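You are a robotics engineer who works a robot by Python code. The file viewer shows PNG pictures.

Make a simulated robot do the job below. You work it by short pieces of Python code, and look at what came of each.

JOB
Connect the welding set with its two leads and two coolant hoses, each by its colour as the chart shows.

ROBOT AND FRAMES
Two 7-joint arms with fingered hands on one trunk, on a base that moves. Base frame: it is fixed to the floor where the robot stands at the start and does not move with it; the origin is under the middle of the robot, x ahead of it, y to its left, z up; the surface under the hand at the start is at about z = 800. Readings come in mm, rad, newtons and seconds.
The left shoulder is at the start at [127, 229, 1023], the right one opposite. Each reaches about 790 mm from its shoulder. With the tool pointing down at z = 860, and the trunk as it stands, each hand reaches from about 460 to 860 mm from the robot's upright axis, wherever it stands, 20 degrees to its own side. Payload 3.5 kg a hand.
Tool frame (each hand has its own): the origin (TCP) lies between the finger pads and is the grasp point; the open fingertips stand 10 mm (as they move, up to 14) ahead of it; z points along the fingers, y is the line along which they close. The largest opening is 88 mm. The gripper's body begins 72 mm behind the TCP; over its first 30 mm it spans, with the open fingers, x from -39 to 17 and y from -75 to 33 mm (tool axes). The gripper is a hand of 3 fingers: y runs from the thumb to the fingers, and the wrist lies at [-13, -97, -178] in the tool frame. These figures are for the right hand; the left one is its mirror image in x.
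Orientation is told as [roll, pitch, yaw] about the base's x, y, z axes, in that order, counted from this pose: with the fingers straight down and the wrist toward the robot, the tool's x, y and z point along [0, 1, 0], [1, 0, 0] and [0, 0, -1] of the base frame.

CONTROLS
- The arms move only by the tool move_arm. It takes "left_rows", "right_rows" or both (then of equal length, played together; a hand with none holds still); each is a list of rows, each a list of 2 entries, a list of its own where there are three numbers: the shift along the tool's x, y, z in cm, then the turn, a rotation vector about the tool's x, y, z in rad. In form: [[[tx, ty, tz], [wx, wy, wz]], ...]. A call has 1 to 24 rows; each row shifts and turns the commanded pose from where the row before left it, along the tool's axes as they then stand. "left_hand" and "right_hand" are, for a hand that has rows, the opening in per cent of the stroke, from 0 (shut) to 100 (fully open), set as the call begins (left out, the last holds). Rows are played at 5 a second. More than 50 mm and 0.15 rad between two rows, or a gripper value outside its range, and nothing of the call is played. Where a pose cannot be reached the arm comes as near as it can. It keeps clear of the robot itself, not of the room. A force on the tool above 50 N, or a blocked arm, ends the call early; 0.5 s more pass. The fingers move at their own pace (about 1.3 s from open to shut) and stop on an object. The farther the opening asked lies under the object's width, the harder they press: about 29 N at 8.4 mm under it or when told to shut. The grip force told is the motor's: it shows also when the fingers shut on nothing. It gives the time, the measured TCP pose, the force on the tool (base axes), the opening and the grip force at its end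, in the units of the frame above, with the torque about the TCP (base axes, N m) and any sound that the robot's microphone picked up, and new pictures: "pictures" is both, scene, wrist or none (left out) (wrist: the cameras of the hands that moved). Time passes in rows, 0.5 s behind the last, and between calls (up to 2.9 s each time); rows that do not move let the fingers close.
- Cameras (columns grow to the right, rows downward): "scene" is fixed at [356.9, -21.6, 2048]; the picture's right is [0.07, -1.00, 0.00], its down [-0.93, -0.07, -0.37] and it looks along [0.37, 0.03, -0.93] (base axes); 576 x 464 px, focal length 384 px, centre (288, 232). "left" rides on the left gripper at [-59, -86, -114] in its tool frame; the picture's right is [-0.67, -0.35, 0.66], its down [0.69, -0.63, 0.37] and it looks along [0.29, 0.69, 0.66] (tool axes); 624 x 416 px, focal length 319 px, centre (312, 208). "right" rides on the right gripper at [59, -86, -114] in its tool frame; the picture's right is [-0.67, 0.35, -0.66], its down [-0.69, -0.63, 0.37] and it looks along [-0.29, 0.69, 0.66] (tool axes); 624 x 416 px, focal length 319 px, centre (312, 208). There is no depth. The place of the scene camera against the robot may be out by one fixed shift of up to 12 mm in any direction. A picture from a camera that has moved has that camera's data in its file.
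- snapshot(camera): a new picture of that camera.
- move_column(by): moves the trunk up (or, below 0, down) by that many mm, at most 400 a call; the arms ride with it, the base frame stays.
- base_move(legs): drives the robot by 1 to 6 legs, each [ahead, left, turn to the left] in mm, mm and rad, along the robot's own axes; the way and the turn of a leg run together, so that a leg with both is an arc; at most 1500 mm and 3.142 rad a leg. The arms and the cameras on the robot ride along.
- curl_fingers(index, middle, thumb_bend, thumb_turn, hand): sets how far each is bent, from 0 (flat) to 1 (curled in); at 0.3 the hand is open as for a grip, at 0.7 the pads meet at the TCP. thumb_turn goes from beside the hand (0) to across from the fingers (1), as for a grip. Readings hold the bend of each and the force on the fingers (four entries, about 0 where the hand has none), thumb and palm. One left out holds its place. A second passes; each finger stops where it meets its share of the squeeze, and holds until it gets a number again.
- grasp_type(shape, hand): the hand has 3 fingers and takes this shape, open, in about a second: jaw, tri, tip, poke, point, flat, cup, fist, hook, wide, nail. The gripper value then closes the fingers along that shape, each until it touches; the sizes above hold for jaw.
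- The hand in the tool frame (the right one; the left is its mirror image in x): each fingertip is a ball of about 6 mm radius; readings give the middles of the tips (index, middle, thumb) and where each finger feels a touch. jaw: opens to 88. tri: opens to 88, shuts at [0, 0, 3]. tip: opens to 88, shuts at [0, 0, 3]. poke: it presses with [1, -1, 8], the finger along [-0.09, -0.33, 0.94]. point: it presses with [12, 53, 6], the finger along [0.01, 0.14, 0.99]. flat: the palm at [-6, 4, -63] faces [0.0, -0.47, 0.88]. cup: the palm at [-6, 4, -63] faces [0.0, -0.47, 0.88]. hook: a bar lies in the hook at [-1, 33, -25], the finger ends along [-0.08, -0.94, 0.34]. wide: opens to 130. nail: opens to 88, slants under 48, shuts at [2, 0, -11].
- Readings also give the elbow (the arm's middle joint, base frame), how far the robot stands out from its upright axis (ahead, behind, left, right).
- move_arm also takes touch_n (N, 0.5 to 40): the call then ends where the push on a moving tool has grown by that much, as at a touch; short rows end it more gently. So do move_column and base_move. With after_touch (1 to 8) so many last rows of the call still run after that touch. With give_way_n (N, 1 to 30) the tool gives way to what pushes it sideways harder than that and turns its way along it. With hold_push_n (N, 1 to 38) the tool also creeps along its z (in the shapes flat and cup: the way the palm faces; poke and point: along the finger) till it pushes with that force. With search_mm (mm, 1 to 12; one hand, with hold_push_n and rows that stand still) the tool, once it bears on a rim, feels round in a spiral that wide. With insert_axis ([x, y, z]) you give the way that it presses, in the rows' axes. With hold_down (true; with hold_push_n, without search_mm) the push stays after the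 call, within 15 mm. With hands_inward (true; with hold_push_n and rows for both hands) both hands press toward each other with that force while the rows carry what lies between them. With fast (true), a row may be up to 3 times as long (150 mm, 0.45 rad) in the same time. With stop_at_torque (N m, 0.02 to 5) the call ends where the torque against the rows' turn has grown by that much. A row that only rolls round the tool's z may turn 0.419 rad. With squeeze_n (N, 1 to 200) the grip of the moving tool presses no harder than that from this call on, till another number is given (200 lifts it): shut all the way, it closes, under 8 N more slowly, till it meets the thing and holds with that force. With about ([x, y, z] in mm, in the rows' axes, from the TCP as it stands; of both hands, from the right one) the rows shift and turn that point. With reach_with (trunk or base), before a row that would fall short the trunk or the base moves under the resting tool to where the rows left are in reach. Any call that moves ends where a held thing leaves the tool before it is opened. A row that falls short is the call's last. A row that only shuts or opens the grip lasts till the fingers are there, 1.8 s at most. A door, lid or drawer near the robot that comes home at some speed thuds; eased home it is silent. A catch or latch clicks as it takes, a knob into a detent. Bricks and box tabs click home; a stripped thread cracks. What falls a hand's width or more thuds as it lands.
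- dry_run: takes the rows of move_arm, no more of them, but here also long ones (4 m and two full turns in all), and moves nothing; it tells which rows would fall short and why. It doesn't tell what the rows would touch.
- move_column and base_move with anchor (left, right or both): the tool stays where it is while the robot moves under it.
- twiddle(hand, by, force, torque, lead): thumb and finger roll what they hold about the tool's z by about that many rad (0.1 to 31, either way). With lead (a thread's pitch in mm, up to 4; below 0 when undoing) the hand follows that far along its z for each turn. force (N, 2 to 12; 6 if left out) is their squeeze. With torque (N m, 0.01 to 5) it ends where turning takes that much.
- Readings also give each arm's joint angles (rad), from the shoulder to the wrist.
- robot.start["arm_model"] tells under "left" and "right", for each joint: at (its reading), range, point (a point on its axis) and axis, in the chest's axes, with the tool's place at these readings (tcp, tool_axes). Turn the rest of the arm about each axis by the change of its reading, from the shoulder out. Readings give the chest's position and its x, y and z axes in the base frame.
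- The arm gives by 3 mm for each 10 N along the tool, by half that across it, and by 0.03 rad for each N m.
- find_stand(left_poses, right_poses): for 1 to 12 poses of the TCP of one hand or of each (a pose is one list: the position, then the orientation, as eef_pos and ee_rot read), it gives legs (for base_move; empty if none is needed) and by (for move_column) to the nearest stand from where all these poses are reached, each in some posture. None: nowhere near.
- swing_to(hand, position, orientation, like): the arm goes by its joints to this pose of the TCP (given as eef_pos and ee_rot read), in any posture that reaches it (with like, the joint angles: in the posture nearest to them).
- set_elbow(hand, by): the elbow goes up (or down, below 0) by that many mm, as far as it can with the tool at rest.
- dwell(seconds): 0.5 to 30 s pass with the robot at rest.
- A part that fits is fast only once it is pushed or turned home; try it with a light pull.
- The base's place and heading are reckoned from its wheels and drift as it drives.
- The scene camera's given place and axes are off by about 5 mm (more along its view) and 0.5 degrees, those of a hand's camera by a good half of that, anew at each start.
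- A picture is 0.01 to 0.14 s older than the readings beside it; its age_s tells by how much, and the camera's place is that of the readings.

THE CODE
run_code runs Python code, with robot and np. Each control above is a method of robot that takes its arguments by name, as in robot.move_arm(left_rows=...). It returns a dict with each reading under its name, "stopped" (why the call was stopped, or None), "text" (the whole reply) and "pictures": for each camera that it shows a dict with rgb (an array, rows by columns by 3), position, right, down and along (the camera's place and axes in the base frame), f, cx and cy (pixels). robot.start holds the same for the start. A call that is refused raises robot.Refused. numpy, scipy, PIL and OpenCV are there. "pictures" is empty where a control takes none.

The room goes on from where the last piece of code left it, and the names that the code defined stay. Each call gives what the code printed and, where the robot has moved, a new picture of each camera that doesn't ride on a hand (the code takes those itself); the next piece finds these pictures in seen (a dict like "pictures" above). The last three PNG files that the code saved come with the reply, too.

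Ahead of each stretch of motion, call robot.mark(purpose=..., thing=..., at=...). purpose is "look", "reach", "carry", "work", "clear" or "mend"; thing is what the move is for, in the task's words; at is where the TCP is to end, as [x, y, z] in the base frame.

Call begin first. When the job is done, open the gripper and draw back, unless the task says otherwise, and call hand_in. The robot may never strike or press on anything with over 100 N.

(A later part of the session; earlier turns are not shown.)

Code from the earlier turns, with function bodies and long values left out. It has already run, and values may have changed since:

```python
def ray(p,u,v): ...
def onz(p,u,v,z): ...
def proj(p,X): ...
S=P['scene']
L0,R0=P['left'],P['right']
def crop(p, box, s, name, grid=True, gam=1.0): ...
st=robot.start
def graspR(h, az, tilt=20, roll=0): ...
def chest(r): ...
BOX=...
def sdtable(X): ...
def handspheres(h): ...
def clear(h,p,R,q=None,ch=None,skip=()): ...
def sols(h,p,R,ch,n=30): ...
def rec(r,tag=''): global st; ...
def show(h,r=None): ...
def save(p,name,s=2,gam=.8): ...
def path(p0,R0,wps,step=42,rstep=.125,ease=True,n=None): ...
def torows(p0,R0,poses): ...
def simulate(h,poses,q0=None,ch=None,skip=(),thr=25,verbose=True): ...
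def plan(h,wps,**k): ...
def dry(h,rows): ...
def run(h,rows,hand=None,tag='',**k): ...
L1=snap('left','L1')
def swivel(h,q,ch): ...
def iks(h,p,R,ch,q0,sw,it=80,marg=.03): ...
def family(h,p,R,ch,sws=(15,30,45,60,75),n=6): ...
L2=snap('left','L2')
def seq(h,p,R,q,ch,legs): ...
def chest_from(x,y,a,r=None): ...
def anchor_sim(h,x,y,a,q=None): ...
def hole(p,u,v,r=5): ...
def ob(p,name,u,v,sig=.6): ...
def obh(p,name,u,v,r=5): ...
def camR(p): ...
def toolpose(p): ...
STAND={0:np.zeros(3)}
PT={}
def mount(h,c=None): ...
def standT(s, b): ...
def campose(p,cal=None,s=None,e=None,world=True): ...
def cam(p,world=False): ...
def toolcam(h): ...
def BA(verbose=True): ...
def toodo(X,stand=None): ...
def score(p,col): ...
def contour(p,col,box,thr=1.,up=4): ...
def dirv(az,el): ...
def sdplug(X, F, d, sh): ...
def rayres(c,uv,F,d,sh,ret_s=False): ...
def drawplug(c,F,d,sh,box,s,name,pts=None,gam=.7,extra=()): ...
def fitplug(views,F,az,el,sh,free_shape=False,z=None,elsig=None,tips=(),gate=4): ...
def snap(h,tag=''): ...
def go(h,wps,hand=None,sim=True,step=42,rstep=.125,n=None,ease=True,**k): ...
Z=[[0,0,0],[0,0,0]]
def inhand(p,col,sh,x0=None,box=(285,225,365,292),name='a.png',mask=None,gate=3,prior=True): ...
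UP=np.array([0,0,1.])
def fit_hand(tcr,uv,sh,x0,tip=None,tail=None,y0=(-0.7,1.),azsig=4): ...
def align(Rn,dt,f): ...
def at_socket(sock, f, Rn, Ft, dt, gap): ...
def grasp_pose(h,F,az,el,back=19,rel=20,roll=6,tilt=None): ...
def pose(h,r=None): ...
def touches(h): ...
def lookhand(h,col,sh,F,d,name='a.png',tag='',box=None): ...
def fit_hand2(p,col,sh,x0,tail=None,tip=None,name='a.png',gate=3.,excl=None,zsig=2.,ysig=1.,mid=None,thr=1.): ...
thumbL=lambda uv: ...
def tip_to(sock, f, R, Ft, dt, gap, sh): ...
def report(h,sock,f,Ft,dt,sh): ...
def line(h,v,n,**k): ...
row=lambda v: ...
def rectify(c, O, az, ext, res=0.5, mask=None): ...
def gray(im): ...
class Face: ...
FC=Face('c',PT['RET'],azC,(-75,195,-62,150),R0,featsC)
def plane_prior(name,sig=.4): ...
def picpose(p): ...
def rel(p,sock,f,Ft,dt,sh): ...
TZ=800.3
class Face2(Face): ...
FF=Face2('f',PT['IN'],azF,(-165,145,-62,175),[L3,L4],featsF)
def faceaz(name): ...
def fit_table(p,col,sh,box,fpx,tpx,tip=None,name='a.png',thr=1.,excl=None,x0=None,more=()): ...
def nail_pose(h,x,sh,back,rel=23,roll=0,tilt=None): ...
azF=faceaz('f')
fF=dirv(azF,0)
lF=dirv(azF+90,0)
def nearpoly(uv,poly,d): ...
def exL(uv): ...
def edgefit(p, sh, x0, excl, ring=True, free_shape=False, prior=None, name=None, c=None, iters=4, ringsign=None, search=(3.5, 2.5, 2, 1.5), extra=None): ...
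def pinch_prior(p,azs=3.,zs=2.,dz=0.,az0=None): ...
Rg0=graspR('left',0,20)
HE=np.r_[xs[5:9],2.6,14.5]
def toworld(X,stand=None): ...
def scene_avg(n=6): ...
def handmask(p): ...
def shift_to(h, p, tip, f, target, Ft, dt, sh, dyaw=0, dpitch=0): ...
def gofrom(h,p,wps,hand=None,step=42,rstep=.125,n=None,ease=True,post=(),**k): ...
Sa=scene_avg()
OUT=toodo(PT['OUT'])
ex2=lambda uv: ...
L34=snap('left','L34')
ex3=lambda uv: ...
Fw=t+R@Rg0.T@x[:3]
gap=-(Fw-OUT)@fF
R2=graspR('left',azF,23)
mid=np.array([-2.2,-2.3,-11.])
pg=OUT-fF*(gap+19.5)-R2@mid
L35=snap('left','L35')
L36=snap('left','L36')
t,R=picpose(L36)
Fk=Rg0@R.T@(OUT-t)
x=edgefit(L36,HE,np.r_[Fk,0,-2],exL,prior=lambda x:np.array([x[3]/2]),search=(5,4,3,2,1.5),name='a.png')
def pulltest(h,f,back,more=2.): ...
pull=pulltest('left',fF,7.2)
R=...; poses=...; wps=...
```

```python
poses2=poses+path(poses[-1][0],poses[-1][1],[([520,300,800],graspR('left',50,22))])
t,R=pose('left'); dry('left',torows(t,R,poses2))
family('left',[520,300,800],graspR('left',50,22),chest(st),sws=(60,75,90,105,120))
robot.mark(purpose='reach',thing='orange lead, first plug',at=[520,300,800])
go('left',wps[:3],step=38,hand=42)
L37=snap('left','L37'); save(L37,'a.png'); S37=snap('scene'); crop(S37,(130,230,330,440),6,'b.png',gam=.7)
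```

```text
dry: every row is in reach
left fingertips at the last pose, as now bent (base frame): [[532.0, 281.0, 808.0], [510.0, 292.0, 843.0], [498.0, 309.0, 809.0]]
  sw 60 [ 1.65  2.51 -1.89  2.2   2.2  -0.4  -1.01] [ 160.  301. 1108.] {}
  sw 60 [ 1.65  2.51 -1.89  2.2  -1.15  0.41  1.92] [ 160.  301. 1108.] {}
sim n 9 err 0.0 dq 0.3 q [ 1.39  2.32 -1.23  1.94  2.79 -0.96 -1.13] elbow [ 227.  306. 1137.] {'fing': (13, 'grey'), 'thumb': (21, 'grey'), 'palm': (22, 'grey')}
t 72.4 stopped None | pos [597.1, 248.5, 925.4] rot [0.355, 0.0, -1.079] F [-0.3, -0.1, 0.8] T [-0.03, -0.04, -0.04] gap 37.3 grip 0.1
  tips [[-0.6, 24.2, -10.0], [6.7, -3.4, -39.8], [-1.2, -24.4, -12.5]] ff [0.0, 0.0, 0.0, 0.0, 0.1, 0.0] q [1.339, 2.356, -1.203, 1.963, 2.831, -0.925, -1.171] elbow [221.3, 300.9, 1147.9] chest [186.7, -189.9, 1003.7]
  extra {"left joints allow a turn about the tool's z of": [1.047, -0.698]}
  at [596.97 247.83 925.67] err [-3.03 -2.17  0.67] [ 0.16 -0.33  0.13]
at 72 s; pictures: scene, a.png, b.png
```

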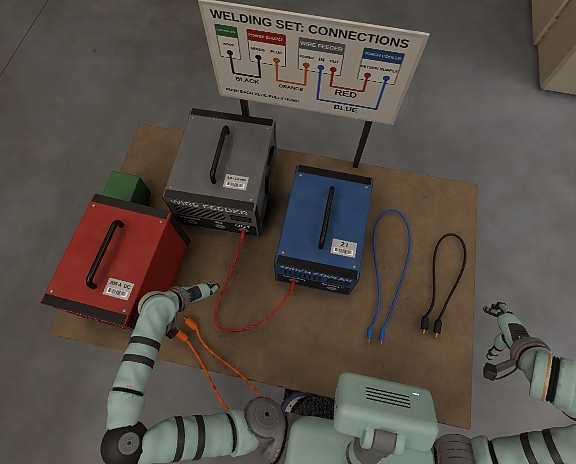

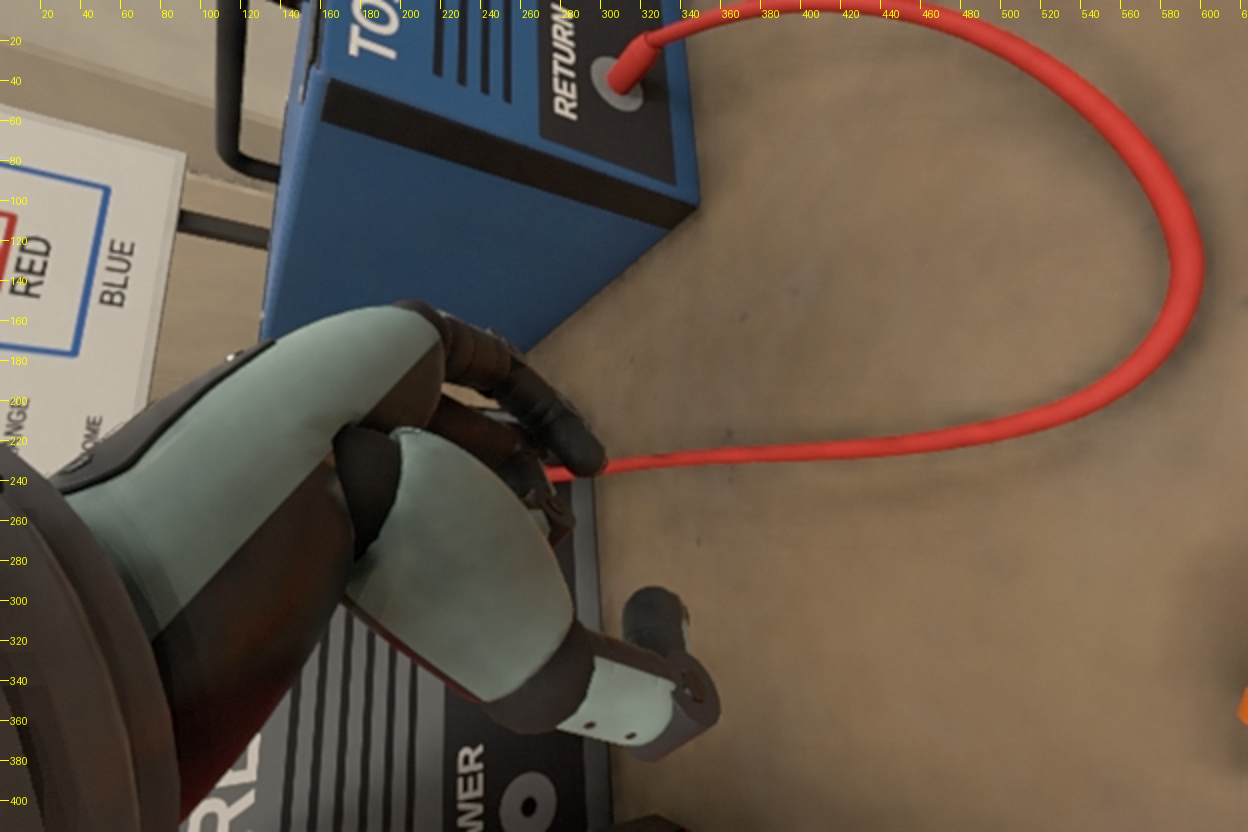

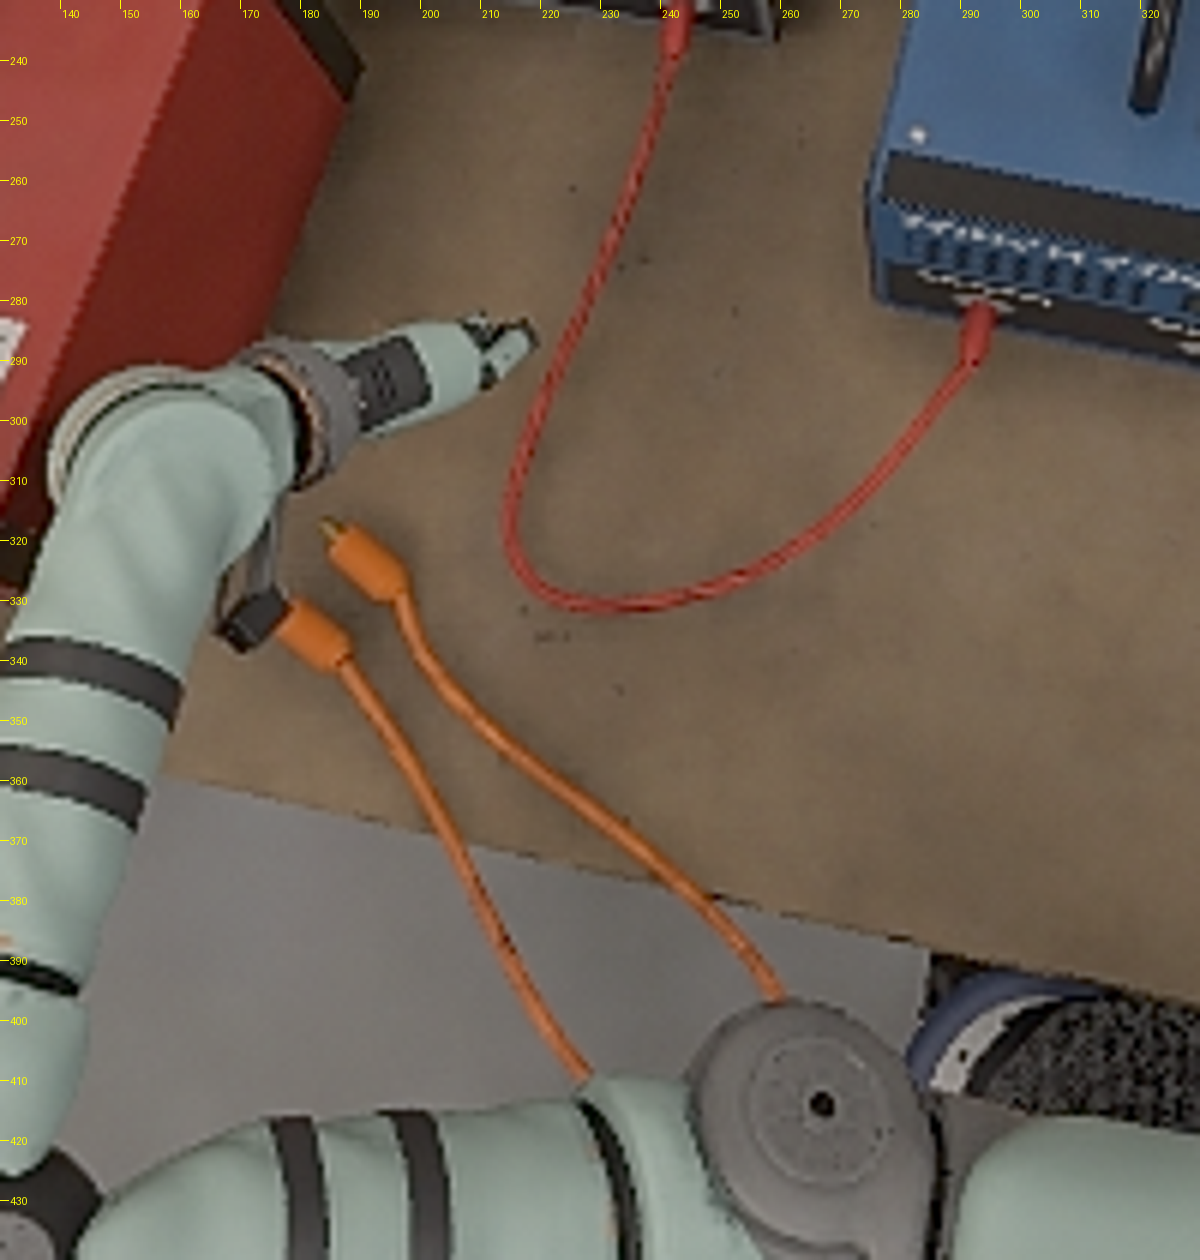

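```python
crop(L2,(340,370,440,416),10,'a.png',gam=.45); crop(L37,(290,385,370,416),12,'b.png',gam=.45); crop(L1,(240,330,300,380),14,'c.png',gam=.5)
print(obh(L37,'POW',264.5,403,8)); print(FF.add(L37),FC.add(L37))
ob(L0,'redBR',289.2,263.8,.7); ob(L1,'redBR',269.4,351.5,.7); ob(L2,'redBR',403.3,397.3,.7); ob(S,'redBR',190.3,240.5,.7); ob(L37,'redBR',327.5,407.5,1.)
BA()
POW=toodo(PT['POW']); azF=faceaz('f'); fF=dirv(azF,0); lF=dirv(azF+90,0); BF=np.array([fF,lF,UP])
print(POW,toodo(PT['redBR']),BF@(toodo(PT['redBR'])-POW))
cs=cam(S,True); FR=onz(cs,155,335.5,800); print(FR,np.degrees(np.arctan2(*(PT['redBR']-FR)[[1,0]])))
for q in [(94,193.5),(171,211),(125.5,326),(40,301.5)]: print('red',onz(cs,*q,1034))
for q in [(112,170.5),(139.3,175.5),(101.5,195),(130,201)]: print('green',onz(cs,*q,919))
print(onz(cs,150.5,192.5,800))
```

```text
(264.5, 403.56)
3 7
cost 43.1 rms 0.14 CAL {'left': array([-2.29, -1.41, -0.59,  0.56, -0.14, -1.22]), 'right': array([-2.02,  0.24, -0.55, -3.15,  3.83, -2.83]), 'scene': array([  2.37,   2.19, -16.33,  -1.69,   0.51,  -4.15])} STAND {0: array([0., 0., 0.]), 1: array([-0.06,  0.13, -0.74]), 2: array([-1.44,  0.17, -2.07])}
big []
[840.05 336.77 853.86] [790.18 345.08 806.25] [-50.4    4.02 -47.61]
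[470.84 402.46 800.  ] -10.409820811745387
red [ 832.61  581.58 1034.  ]
red [ 794.66  347.62 1034.  ]
red [ 467.06  401.99 1034.  ]
red [ 511.54  638.56 1034.  ]
green [976.23 613.79 919.  ]
green [964.56 519.06 919.  ]
green [883.71 625.21 919.  ]
green [869.6  528.23 919.  ]
[963.45 521.1  800.  ]
at 72 s; pictures: a.png, b.png, c.png
```

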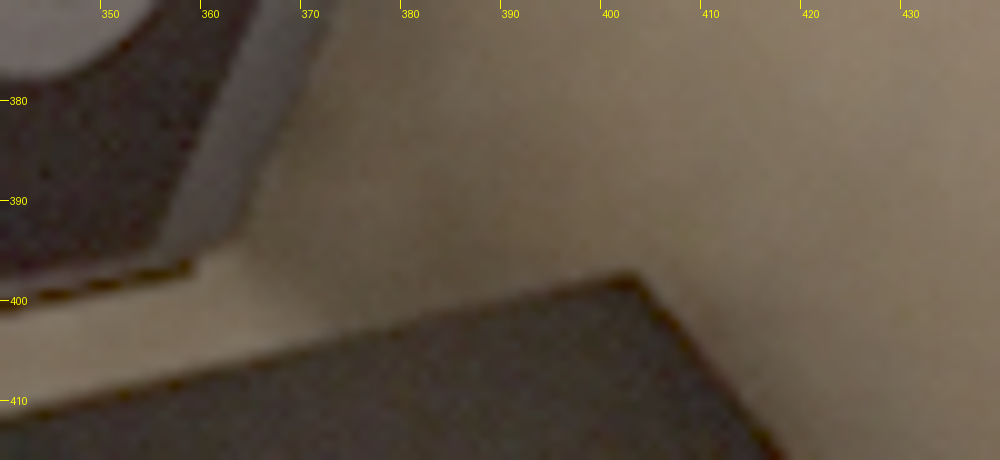

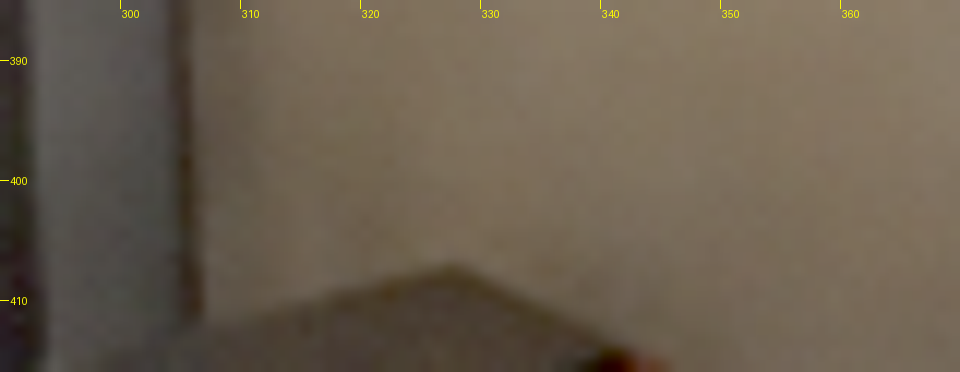

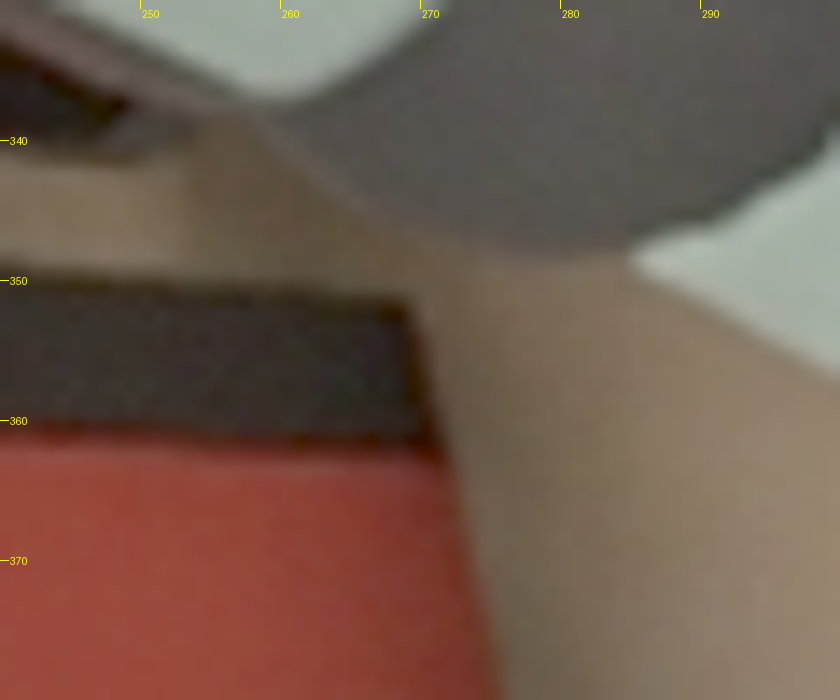

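```python
BOX['red']=((470.8,402.4),-10.2,326,243,1036); BOX['grey']=((820.8,112.5),-5.05,338,280,1017); BOX['green']=((866,533),-7,100,98,920)
cs=cam(S37,True); A=toodo(onz(cs,196.7,328.3,811)); Bt=toodo(onz(cs,184,316.5,811)); azo=np.degrees(np.arctan2(*(Bt-A)[[1,0]])); print(A,Bt,azo,np.linalg.norm(Bt-A))
Ro=graspR('left',azo,21); G=A+dirv(azo,0)*22
go('left',[([G[0]+2,G[1]-2,872],Ro)],step=30)
L38=snap('left','L38'); save(L38,'a.png')
```

```text
[501.82 274.55 811.  ] [534.61 320.41 811.  ] 54.436852078993276 56.37739006030209
sim n 5 err 43.5 dq 0.31 q [ 1.04  2.54 -1.32  2.22  2.59 -0.28 -1.08] elbow [ 202.  265. 1191.] {}
t 73.6 stopped None | pos [537.4, 278.0, 885.6] rot [0.362, 0.001, -0.742] F [0.1, -0.1, 0.3] T [-0.01, 0.04, -0.02] gap 37.3 grip 0.2
  tips [[-0.6, 24.2, -10.0], [6.7, -3.4, -39.8], [-1.2, -24.4, -12.5]] ff [0.1, 0.0, 0.0, 0.0, 0.1, 0.0] q [1.653, 2.567, -1.567, 2.201, 2.361, -0.742, -0.796] elbow [150.0, 292.8, 1119.3] chest [187.7, -188.8, 1003.5]
  extra {'left hand out of reach, approached as far as the arm can': 'row 4 (row 4: joint 2 at its end (1 is at the shoulder); short by 17.0 mm and 0.07 rad)', "left joints allow a turn about the tool's z of": [4.014, 0.0]}
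  at [537.69 278.22 885.89] err [ 21.07 -12.23  13.89] [-0.17  0.19 -7.  ]
at 74 s; pictures: scene, a.png
```

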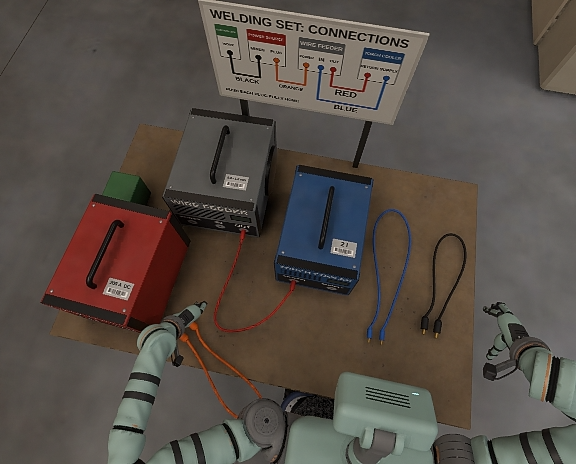

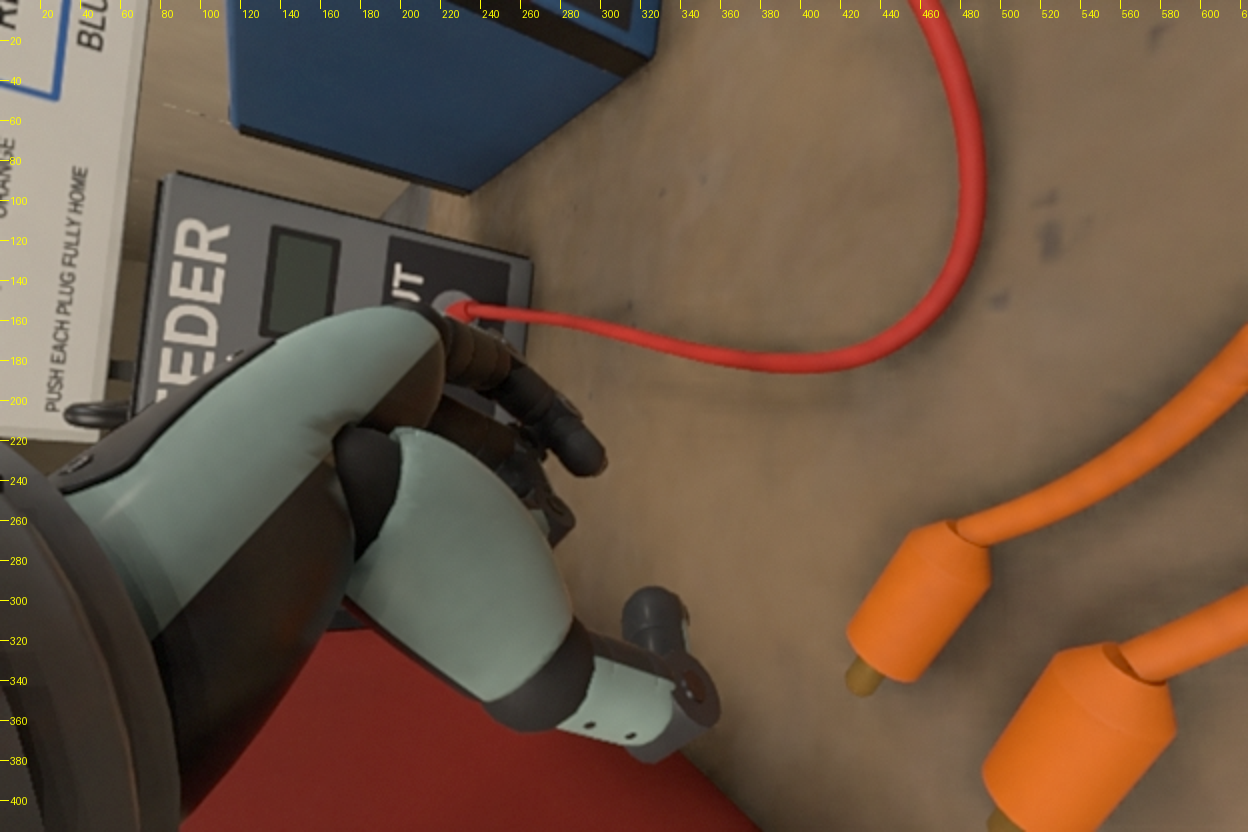

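```python
c=cam(L38); LEAD=np.array([11.3,31,41,6,4,16.])
uv=contour(L38,'orange',(415,250,505,345))
F0=onz(c,440,325,811.5); x,s,co=fitplug([(c,uv)],F0,54,0,LEAD,free_shape=True,z=(811.4,.5),elsig=3); print(x,co)
none=lambda uv:np.zeros(len(uv),bool)
xs=edgefit(L38,np.r_[x[5:9],4,16],x[:5],none,free_shape=True,prior=lambda x:np.array([(x[2]-TZ-x[5])/.4,x[4]/3]),c=c,name='a.png')
xo=xs[:5].copy(); d=dirv(*xo[3:5])
for L_ in (12,13,14,15,16,17): print(L_,proj(c,xo[:3]+d*(L_-4)),proj(c,xo[:3]+d*L_))
cs=cam(S37,True); print(proj(cs,toworld(xo[:3])),proj(cs,toworld(xo[:3]-d*xs[7])),proj(cs,toworld(xo[:3]+d*15)))
Ro=graspR('left',xo[3],21); mid=np.array([-2.2,-2.3,-11.]); pg=xo[:3]-d*18-Ro@mid
RP=graspR('left',azF+8,22,70); pP=POW-dirv(azF+8,0)*38-RP@mid; RP2=graspR('left',azF,22,70); pP2=POW-fF*17-RP2@mid
legs=[('grasp',[(pg+[0,0,30],Ro),(pg,Ro)]),('carry',[(pg+[3,3,35],Ro),([620,270,865],graspR('left',30,22,25)),([740,290,860],graspR('left',10,22,65)),(pP,RP)]),('ins',[(pP2,RP2)])]
p0,R0_=pose('left')
for x,y,a in [(115,-165,5),(110,-150,3),(100,-130,0),(120,-130,5),(75,-186,-5)]:
    q,c_=anchor_sim('left',x,y,a); print('==',x,y,a,q,round(swivel('left',q,c_)))
    seq('left',p0,R0_,q,c_,legs)
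```

```text
[525.17 308.63 811.    54.79  -1.61  11.13  34.57  41.62   6.43] 4.147600807037362
L38 x [524.74 308.06 811.11  54.81  -1.91  10.81  34.01  42.23   5.23] sd [0.35 0.29 0.38 0.91 1.99] cost 2.6 n 66 tip [533.95 321.13 810.58]
12 [435.  334.3] [431.64 339.03]
13 [434.15 335.49] [430.81 340.19]
14 [433.31 336.67] [429.99 341.36]
15 [432.48 337.85] [429.17 342.52]
16 [431.64 339.03] [428.35 343.67]
17 [430.81 340.19] [427.54 344.81]
[187.33 319.98] [196.83 328.72] [183.99 316.92]
== 115 -165 5 [ 1.52  2.23 -1.3   2.24  2.1  -0.68 -0.44] 69
grasp sim n 4 err 0.0 dq 0.23 q [ 1.33  2.2  -1.45  2.29  1.48 -0.35 -0.07] elbow [ 169.  357. 1120.] {'fore': (58, 'red')}
     sw 58
carry sim n 16 err 0.0 dq 0.22 q [ 1.68  0.97 -1.21  0.93  1.49 -1.7  -1.03] elbow [ 475.  254. 1001.] {'upper': (44, 'red'), 'fore': (22, 'grey')}
     sw 90
ins sim n 3 err 0.0 dq 0.12 q [ 1.68  0.95 -1.19  0.86  1.45 -1.57 -1.25] elbow [478. 249. 999.] {'fore': (18, 'grey')}
     sw 91
== 110 -150 3 [ 1.49  2.27 -1.28  2.28  2.07 -0.66 -0.39] 68
grasp sim n 4 err 0.0 dq 0.28 q [ 1.31  2.23 -1.45  2.34  1.36 -0.34  0.06] elbow [ 174.  366. 1126.] {'fore': (58, 'red')}
     sw 57
carry sim n 16 err 0.0 dq 0.26 q [ 1.63  0.99 -1.13  0.98  1.46 -1.76 -0.98] elbow [477. 267. 995.] {'upper': (32, 'red'), 'fore': (14, 'red')}
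     sw 93
ins sim n 3 err 0.0 dq 0.12 q [ 1.63  0.98 -1.11  0.92  1.42 -1.63 -1.2 ] elbow [480. 263. 993.] {'fore': (18, 'grey')}
     sw 94
== 100 -130 0 [ 1.45  2.33 -1.26  2.32  2.02 -0.62 -0.33] 66
grasp sim n 4 err 0.0 dq 0.33 q [ 1.31  2.27 -1.47  2.38  1.21 -0.35  0.24] elbow [ 181.  378. 1132.] {'fore': (58, 'red')}
     sw 55
carry sim n 16 err 0.0 dq 0.34 q [ 1.56  1.02 -1.    1.03  1.43 -1.85 -0.93] elbow [480. 279. 983.] {'upper': (19, 'red'), 'fore': (3, 'red')}
     sw 98
ins sim n 3 err 0.0 dq 0.12 q [ 1.56  1.01 -0.99  0.97  1.38 -1.71 -1.15] elbow [482. 276. 983.] {'fore': (18, 'grey')}
     sw 99
== 120 -130 5 [ 1.44  2.23 -1.19  2.35  1.96 -0.66 -0.22] 68
grasp sim n 4 err 0.0 dq 0.29 q [ 1.3   2.19 -1.39  2.41  1.19 -0.42  0.3 ] elbow [ 179.  393. 1121.] {'fore': (58, 'red')}
     sw 58
carry sim n 16 err 0.0 dq 0.3 q [ 1.64  0.94 -1.12  1.04  1.47 -1.83 -0.9 ] elbow [482. 286. 992.] {'upper': (12, 'red'), 'fore': (-3, 'red')}
     sw 94
ins sim n 3 err 0.0 dq 0.12 q [ 1.64  0.93 -1.1   0.98  1.42 -1.7  -1.12] elbow [483. 284. 990.] {'upper': (55, 'red'), 'fore': (18, 'grey')}
     sw 95
== 75 -186 -5 [ 1.6   2.41 -1.51  2.11  2.3  -0.71 -0.71] 68
grasp sim n 4 err 0.0 dq 0.15 q [ 1.46  2.36 -1.71  2.16  1.98 -0.3  -0.65] elbow [ 167.  311. 1125.] {'fore': (58, 'red')}
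     sw 55
carry sim n 16 err 0.0 dq 0.21 q [ 1.62  1.16 -1.24  0.82  1.52 -1.57 -1.18] elbow [ 473.  216. 1008.] {'fore': (22, 'grey')}
     sw 85
ins sim n 3 err 0.0 dq 0.13 q [ 1.62  1.13 -1.21  0.73  1.5  -1.45 -1.41] elbow [ 478.  209. 1005.] {'fore': (18, 'grey')}
     sw 87
at 74 s; pictures: a.png
```

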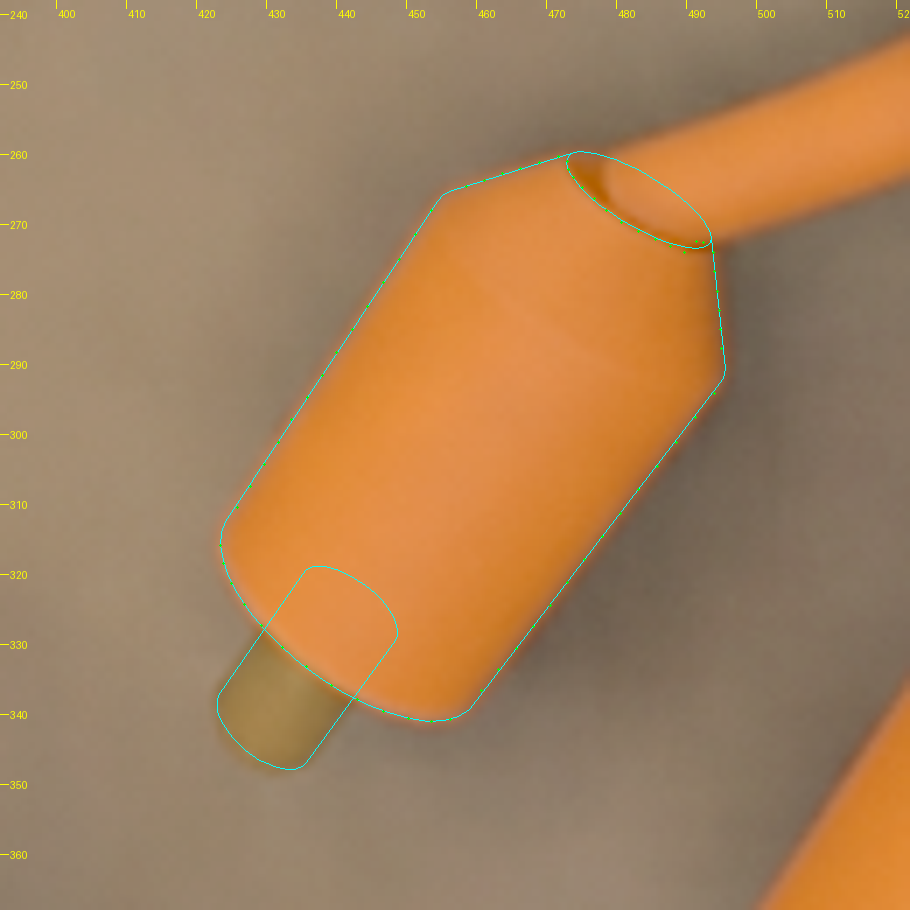

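```python
LEAD=np.array([10.9,34.1,42.2,5.2,4,16.])
print(FF.add(L38)); xo_w=np.r_[toworld(xo[:3]),xo[3:]]
ob(L38,'o1tail',483.3,266.5,.7); ob(L38,'spot1',499,150,1.2); 
r=rec(robot.base_move(legs=[[-20,2,0.122]],anchor='left'),'base3'); show('left'); print(st['robot x, y, heading'])
CUR=3; STAND[3]=STAND[2].copy()
L39=snap('left','L39'); print(FF.add(L39)); 
xo2=fit_table(L39,'orange',LEAD,(405,240,515,355),None,None,x0=xo)
save(L39,'b.png')
```

```text
6
t 75.4 stopped None | pos [537.2, 277.1, 886.3] rot [0.36, 0.0, -0.738] F [0.2, 0.3, 0.3] T [-0.01, -0.02, -0.01] gap 37.3 grip 0.0
  tips [[-0.6, 24.2, -10.0], [6.7, -3.4, -39.8], [-1.2, -24.4, -12.5]] ff [0.0, 0.0, 0.1, 0.1, 0.0, 0.0] q [1.555, 2.29, -1.382, 2.155, 2.22, -0.698, -0.588] elbow [147.8, 328.4, 1120.4] chest [165.6, -178.7, 1002.1]
[93.6, -181.3, 0.033]
6
plug [523.3  307.79 813.76  55.8    0.39] 7.4
at 75 s; pictures: scene, a.png, b.png
```

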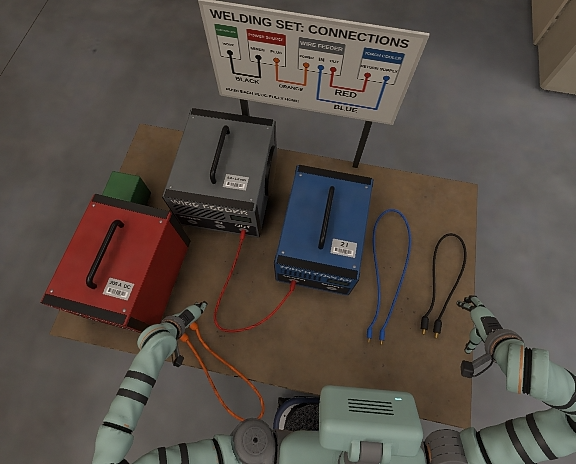

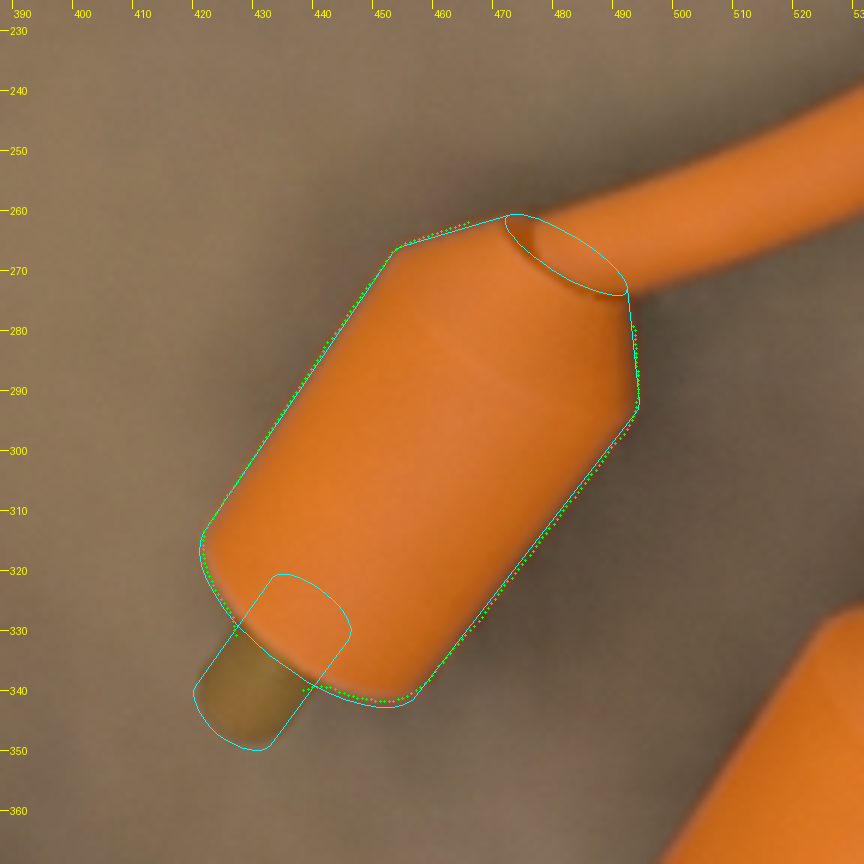

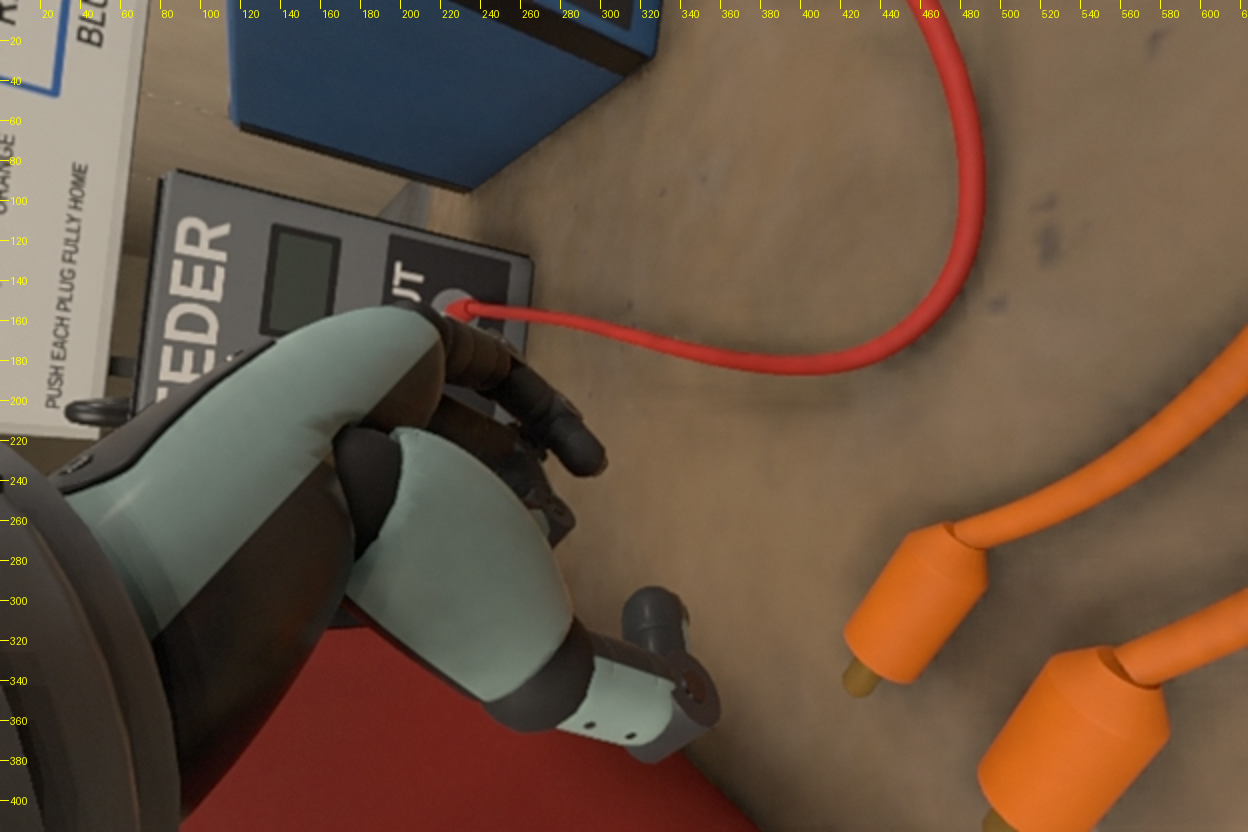

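```python
BA(); print(STAND)
tc=toolcam('left')
def onx(u,v,x):
    o,d=ray(tc,u,v); return o+d*(x-o[0])/d[0]
for n,(u,v,x,rp) in dict(tip=(327,308,-1.2,15),IP=(338,356,-1,22),MCP=(268,338,-1,30),thenar=(225,280,0,55),itip=(291,226,-.6,12),DIP=(268,205,-1,13),PIP=(240,185,-2,14)).items():
    X=onx(u,v,x); print(n,X,'r',rp*((X-tc['position'])@tc['along'])/319)
print('closed on hose')
for n,(u,v,x,rp) in dict(tip=(319,284,-2,15),IP=(328,322,-2,21),MCP=(268,337,-1,30),DIP=(290,222,-3,14)).items():
    X=onx(u,v,x); print(n,X,'r',rp*((X-tc['position'])@tc['along'])/319)
c=cam(L39)
xo=edgefit(L39,LEAD,xo2,none,prior=lambda x:np.array([(x[2]-TZ-10.9)/.4,x[4]/3]),c=c)
F2=onz(c,512,400,811); x2=edgefit(L39,LEAD,np.r_[F2,54,0],lambda uv:(uv[:,1]>412),prior=lambda x:np.array([(x[2]-TZ-10.9)/.4,x[4]/3]),c=c,search=(9,6,4,2,1.5),name='a.png')
d=dirv(xo[3],0); print((x2[:3]-xo[:3])@d,(x2[:3]-xo[:3])@dirv(xo[3]+90,0))
```

```text
cost 44.6 rms 0.14 CAL {'left': array([-2.29, -1.33, -0.67,  0.05,  0.39, -1.41]), 'right': array([-2.04,  0.2 , -0.58, -3.09,  3.75, -3.  ]), 'scene': array([  2.37,   2.2 , -16.47,  -1.77,   0.45,  -4.54])} STAND {0: array([0., 0., 0.]), 1: array([-0.04,  0.06, -0.61]), 2: array([-1.51,  0.11, -1.89]), 3: array([-1.63,  0.33, -1.31])}
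big []
{0: array([0., 0., 0.]), 1: array([-0.04,  0.06, -0.61]), 2: array([-1.51,  0.11, -1.89]), 3: array([-1.63,  0.33, -1.31])}
tip [ -1.2  -25.66 -11.03] r 6.039509845857721
IP [ -1.   -46.23 -17.25] r 7.59379887386296
MCP [ -1.   -42.78 -48.5 ] r 8.638080034598286
thenar [  0.   -23.7  -59.02] r 16.971492925164117
itip [-0.6  25.07 -9.33] r 6.204982013592313
DIP [ -1.    34.1  -22.58] r 6.616018834052319
PIP [ -2.    37.83 -40.19] r 6.715512795704964
closed on hose
tip [ -2.   -13.94 -10.28] r 6.434786540143198
IP [ -2.   -33.35 -16.  ] r 7.87328770484968
MCP [ -1.   -42.45 -48.39] r 8.666374543159051
DIP [ -3.    24.   -12.76] r 7.077256355131429
L39 x [524.52 307.84 810.72  55.13  -1.42] sd [0.35 0.23 0.43 0.49 0.89] cost 4.6 n 66 tip [533.66 320.96 810.32]
L39 x [485.1  330.14 811.02  58.42 -10.05] sd [0.19 0.21 0.32 0.26 0.56] cost 4.1 n 56 tip [493.36 343.56 808.23]
-4.229965071170218 45.08909721169539
at 75 s; pictures: a.png
```

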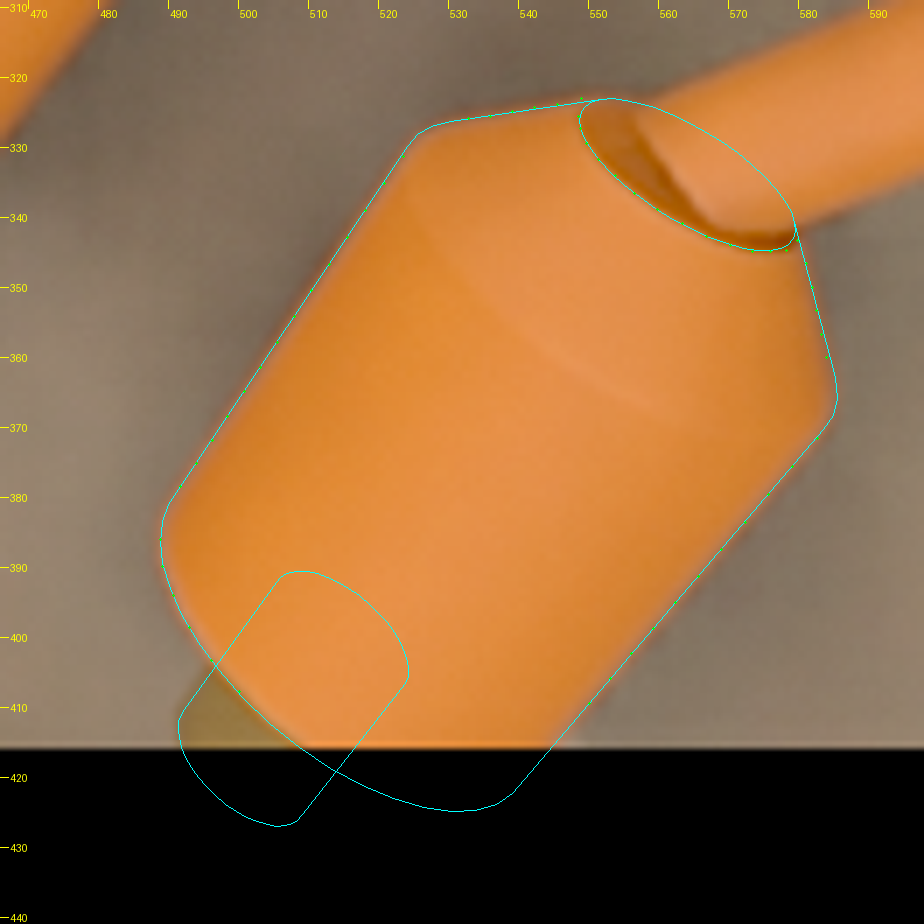

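```python
def handspheres(h):
    s=[('fing',3,12,-11,6.2),('fing',3,27,-15,7),('fing',3,36,-36,7.5),('fing',4,25,-62,10),('fing',-9,15,-27,8),('fing',-11,32,-42,8),('fing',-13,25,-65,10),
       ('thumb',2,-17.5,-11,6.3),('thumb',2,-37.5,-16.5,8),('thumb',1,-40,-32,8),('thumb',1,-42.5,-48.5,9.5),('thumb',0,-26,-60,18),('thumb',0,-36,-80,17),
       ('palm',-6,8,-80,22),('palm',-10,-20,-92,26),('palm',-12,-45,-105,27),('flange',-13,-62,-131,38),('cam',64,-90,-120,17),('cam',35,-80,-135,14),('wrist',-13,-97,-178,53)]
    sg=1 if h=='right' else -1
    return [a[0] for a in s],np.array([[sg*a[1],a[2],a[3]] for a in s],float),np.array([a[4] for a in s],float)
POW=toodo(PT['POW']); azF=faceaz('f'); fF=dirv(azF,0); lF=dirv(azF+90,0); BF=np.array([fF,lF,UP]); print(POW,azF)
cor=toodo(PT['redBR']); BOX['red']=(tuple(cor[:2]-dirv(-10.2,0)[:2]*326),-10.2,326,243,1036)
BOX['grey']=(tuple((POW-lF*225)[:2]),azF,338,280,1017)
mid=np.array([-2.2,-2.7,-11.])
for tilt in (18,22):
  for phi in (55,65,75,85):
    o=[]
    for al,dep in ((9,-18-16-3),(7,-18-8),(0,-18)):
        R=graspR('left',azF+al,tilt,phi); p=POW+dirv(azF+al,0)*dep-R@mid
        o.append({a:b for a,b in clear('left',p,R).items() if b[0]<14})
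    print(tilt,phi,*o,sep='\n     ')
```

```text
[840.31 336.11 853.89] -4.93018728744851
18
     55
     {'thumb': (1, 'red'), 'flange': (11, 'grey'), 'wrist': (8, 'grey')}
     {'fing': (9, 'grey'), 'thumb': (11, 'red'), 'palm': (6, 'grey'), 'flange': (3, 'grey'), 'wrist': (1, 'grey')}
     {'fing': (4, 'grey'), 'thumb': (12, 'grey'), 'palm': (5, 'grey'), 'flange': (3, 'grey'), 'cam': (12, 'red'), 'wrist': (3, 'grey')}
18
     65
     {'thumb': (3, 'red'), 'palm': (13, 'grey'), 'flange': (8, 'grey'), 'wrist': (3, 'grey')}
     {'fing': (9, 'grey'), 'palm': (5, 'grey'), 'flange': (0, 'grey'), 'wrist': (-4, 'grey')}
     {'fing': (4, 'grey'), 'thumb': (12, 'grey'), 'palm': (5, 'grey'), 'flange': (3, 'grey'), 'wrist': (2, 'grey')}
18
     75
     {'fing': (13, 'red'), 'thumb': (5, 'red'), 'palm': (12, 'grey'), 'flange': (5, 'grey'), 'wrist': (-1, 'grey')}
     {'fing': (9, 'grey'), 'palm': (4, 'grey'), 'flange': (-2, 'grey'), 'wrist': (-7, 'grey')}
     {'fing': (4, 'grey'), 'thumb': (12, 'grey'), 'palm': (5, 'grey'), 'flange': (3, 'grey'), 'wrist': (2, 'grey')}
18
     85
     {'fing': (11, 'red'), 'thumb': (10, 'red'), 'palm': (11, 'grey'), 'flange': (3, 'grey'), 'wrist': (-4, 'grey')}
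     {'fing': (10, 'grey'), 'palm': (3, 'grey'), 'flange': (-4, 'grey'), 'wrist': (-9, 'grey')}
     {'fing': (4, 'grey'), 'thumb': (12, 'grey'), 'palm': (5, 'grey'), 'flange': (3, 'grey'), 'wrist': (2, 'grey')}
22
     55
     {'thumb': (1, 'red')}
     {'fing': (10, 'grey'), 'thumb': (10, 'red'), 'palm': (12, 'grey'), 'flange': (11, 'grey'), 'wrist': (12, 'grey')}
     {'fing': (6, 'grey'), 'thumb': (12, 'grey'), 'palm': (11, 'grey'), 'flange': (11, 'grey'), 'cam': (7, 'red')}
22
     65
     {'thumb': (2, 'red')}
     {'fing': (10, 'grey'), 'thumb': (13, 'red'), 'palm': (11, 'grey'), 'flange': (9, 'grey'), 'wrist': (8, 'grey')}
     {'fing': (6, 'grey'), 'thumb': (12, 'grey'), 'palm': (11, 'grey'), 'flange': (11, 'grey'), 'wrist': (13, 'grey')}
22
     75
     {'fing': (13, 'red'), 'thumb': (5, 'red'), 'wrist': (11, 'grey')}
     {'fing': (11, 'grey'), 'palm': (10, 'grey'), 'flange': (7, 'grey'), 'wrist': (5, 'grey')}
     {'fing': (6, 'grey'), 'thumb': (12, 'grey'), 'palm': (11, 'grey'), 'flange': (11, 'grey'), 'wrist': (13, 'grey')}
22
     85
     {'fing': (11, 'red'), 'thumb': (9, 'red'), 'flange': (12, 'grey'), 'wrist': (8, 'grey')}
     {'fing': (11, 'grey'), 'palm': (9, 'grey'), 'flange': (5, 'grey'), 'wrist': (2, 'grey')}
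     {'fing': (6, 'grey'), 'thumb': (12, 'grey'), 'palm': (11, 'grey'), 'flange': (11, 'grey'), 'wrist': (13, 'grey')}
at 75 s; pictures: none, as the robot has not moved
```

```python
d=dirv(xo[3],0); l=dirv(xo[3]+90,0); G=xo[:3]-dirv(*xo[3:5])*17.5; G[2]=811.3
Ro=graspR('left',52.5,21,8); mo=np.array([-1.5,-1.,-11.]); P_=lambda a,h:(G+l*a+UP*h-Ro@mo,Ro)
robot.mark(purpose='reach',thing='orange lead, first plug',at=P_(-11,0)[0].round().tolist())
go('left',[P_(-2,30),P_(-4.5,9)],hand=33,step=16,rstep=.06); touches('left')
go('left',[P_(-15,7),P_(-11.5,0.3)],step=4,touch_n=6,sim=False); touches('left')
L40=snap('left','L40'); c=cam(L40)
exO=lambda uv:nearpoly(uv,[(250,235),(277,277),(287,303),(306,308),(308,288),(316,280),(335,282),(360,340),(250,360)],2.2)
x=edgefit(L40,LEAD,np.r_[xo[:3]-l*9.5,52,-1],exO,prior=lambda x:np.array([(x[2]-TZ-10.9)/.5,x[4]/3]),c=c,search=(9,6,4,2,1.5),name='a.png')
t,R=picpose(L40); print('plug frame',Rg0@R.T@(x[:3]-t),Rg0@R.T@dirv(*x[3:]))
```

```text
sim n 7 err 0.0 dq 0.08 q [ 1.36  2.2  -1.42  2.18  1.8  -0.57 -0.3 ] elbow [ 177.  334. 1119.] {}
t 77.1 stopped None | pos [523.2, 296.4, 810.9] rot [0.366, 0.14, -0.656] F [0.5, 0.6, 0.6] T [-0.01, 0.02, 0.01] gap 29.1 grip 0.0
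  tips [[-2.0, 19.9, -10.0], [6.9, -3.0, -38.9], [-0.4, -21.1, -11.8]] ff [0.0, 0.1, 0.1, 0.0, 0.1, 0.0] q [1.351, 2.218, -1.41, 2.187, 1.822, -0.557, -0.333] elbow [174.4, 332.4, 1121.7] chest [165.7, -178.6, 1002.1]
  extra {"left joints allow a turn about the tool's z of": [4.189, 0.0]}
  at [522.28 296.18 811.28] err [1.11 0.81 0.75] [-0.01  0.02 -0.07]
  touch(plug frame) [None, None, None] tips [[-5.3, -19.9, 8.7], [-6.8, 3.0, 38.9], [-4.4, 21.1, 11.0]]
t 78.8 stopped None | pos [526.3, 290.6, 800.9] rot [0.366, 0.14, -0.656] F [-0.2, 0.2, 0.4] T [-0.01, 0.0, 0.02] gap 29.3 grip 0.1
  tips [[-2.0, 19.9, -10.0], [6.9, -3.0, -38.9], [-0.4, -21.1, -11.8]] ff [0.0, 0.0, 0.1, 0.0, 0.0, 0.0] q [1.325, 2.185, -1.403, 2.192, 1.731, -0.538, -0.251] elbow [184.0, 335.2, 1122.2] chest [165.9, -178.6, 1002.0]
  extra {"left joints allow a turn about the tool's z of": [4.189, 0.0]}
  at [527.02 290.58 801.25] err [ 0.1  -0.79 -0.57] [ 0.01 -0.01 -0.13]
  touch(plug frame) [None, None, None] tips [[-5.3, -19.9, 8.7], [-6.8, 3.0, 38.9], [-4.4, 21.1, 11.0]]
L40 x [530.9  301.   811.2   50.65  -1.02] sd [0.52 0.33 0.43 0.7  0.69] cost 5.2 n 43 tip [541.04 313.37 810.92]
plug frame [10.35  5.18  8.79] [ 1.   -0.03 -0.03]
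at 79 s; pictures: scene, a.png
```

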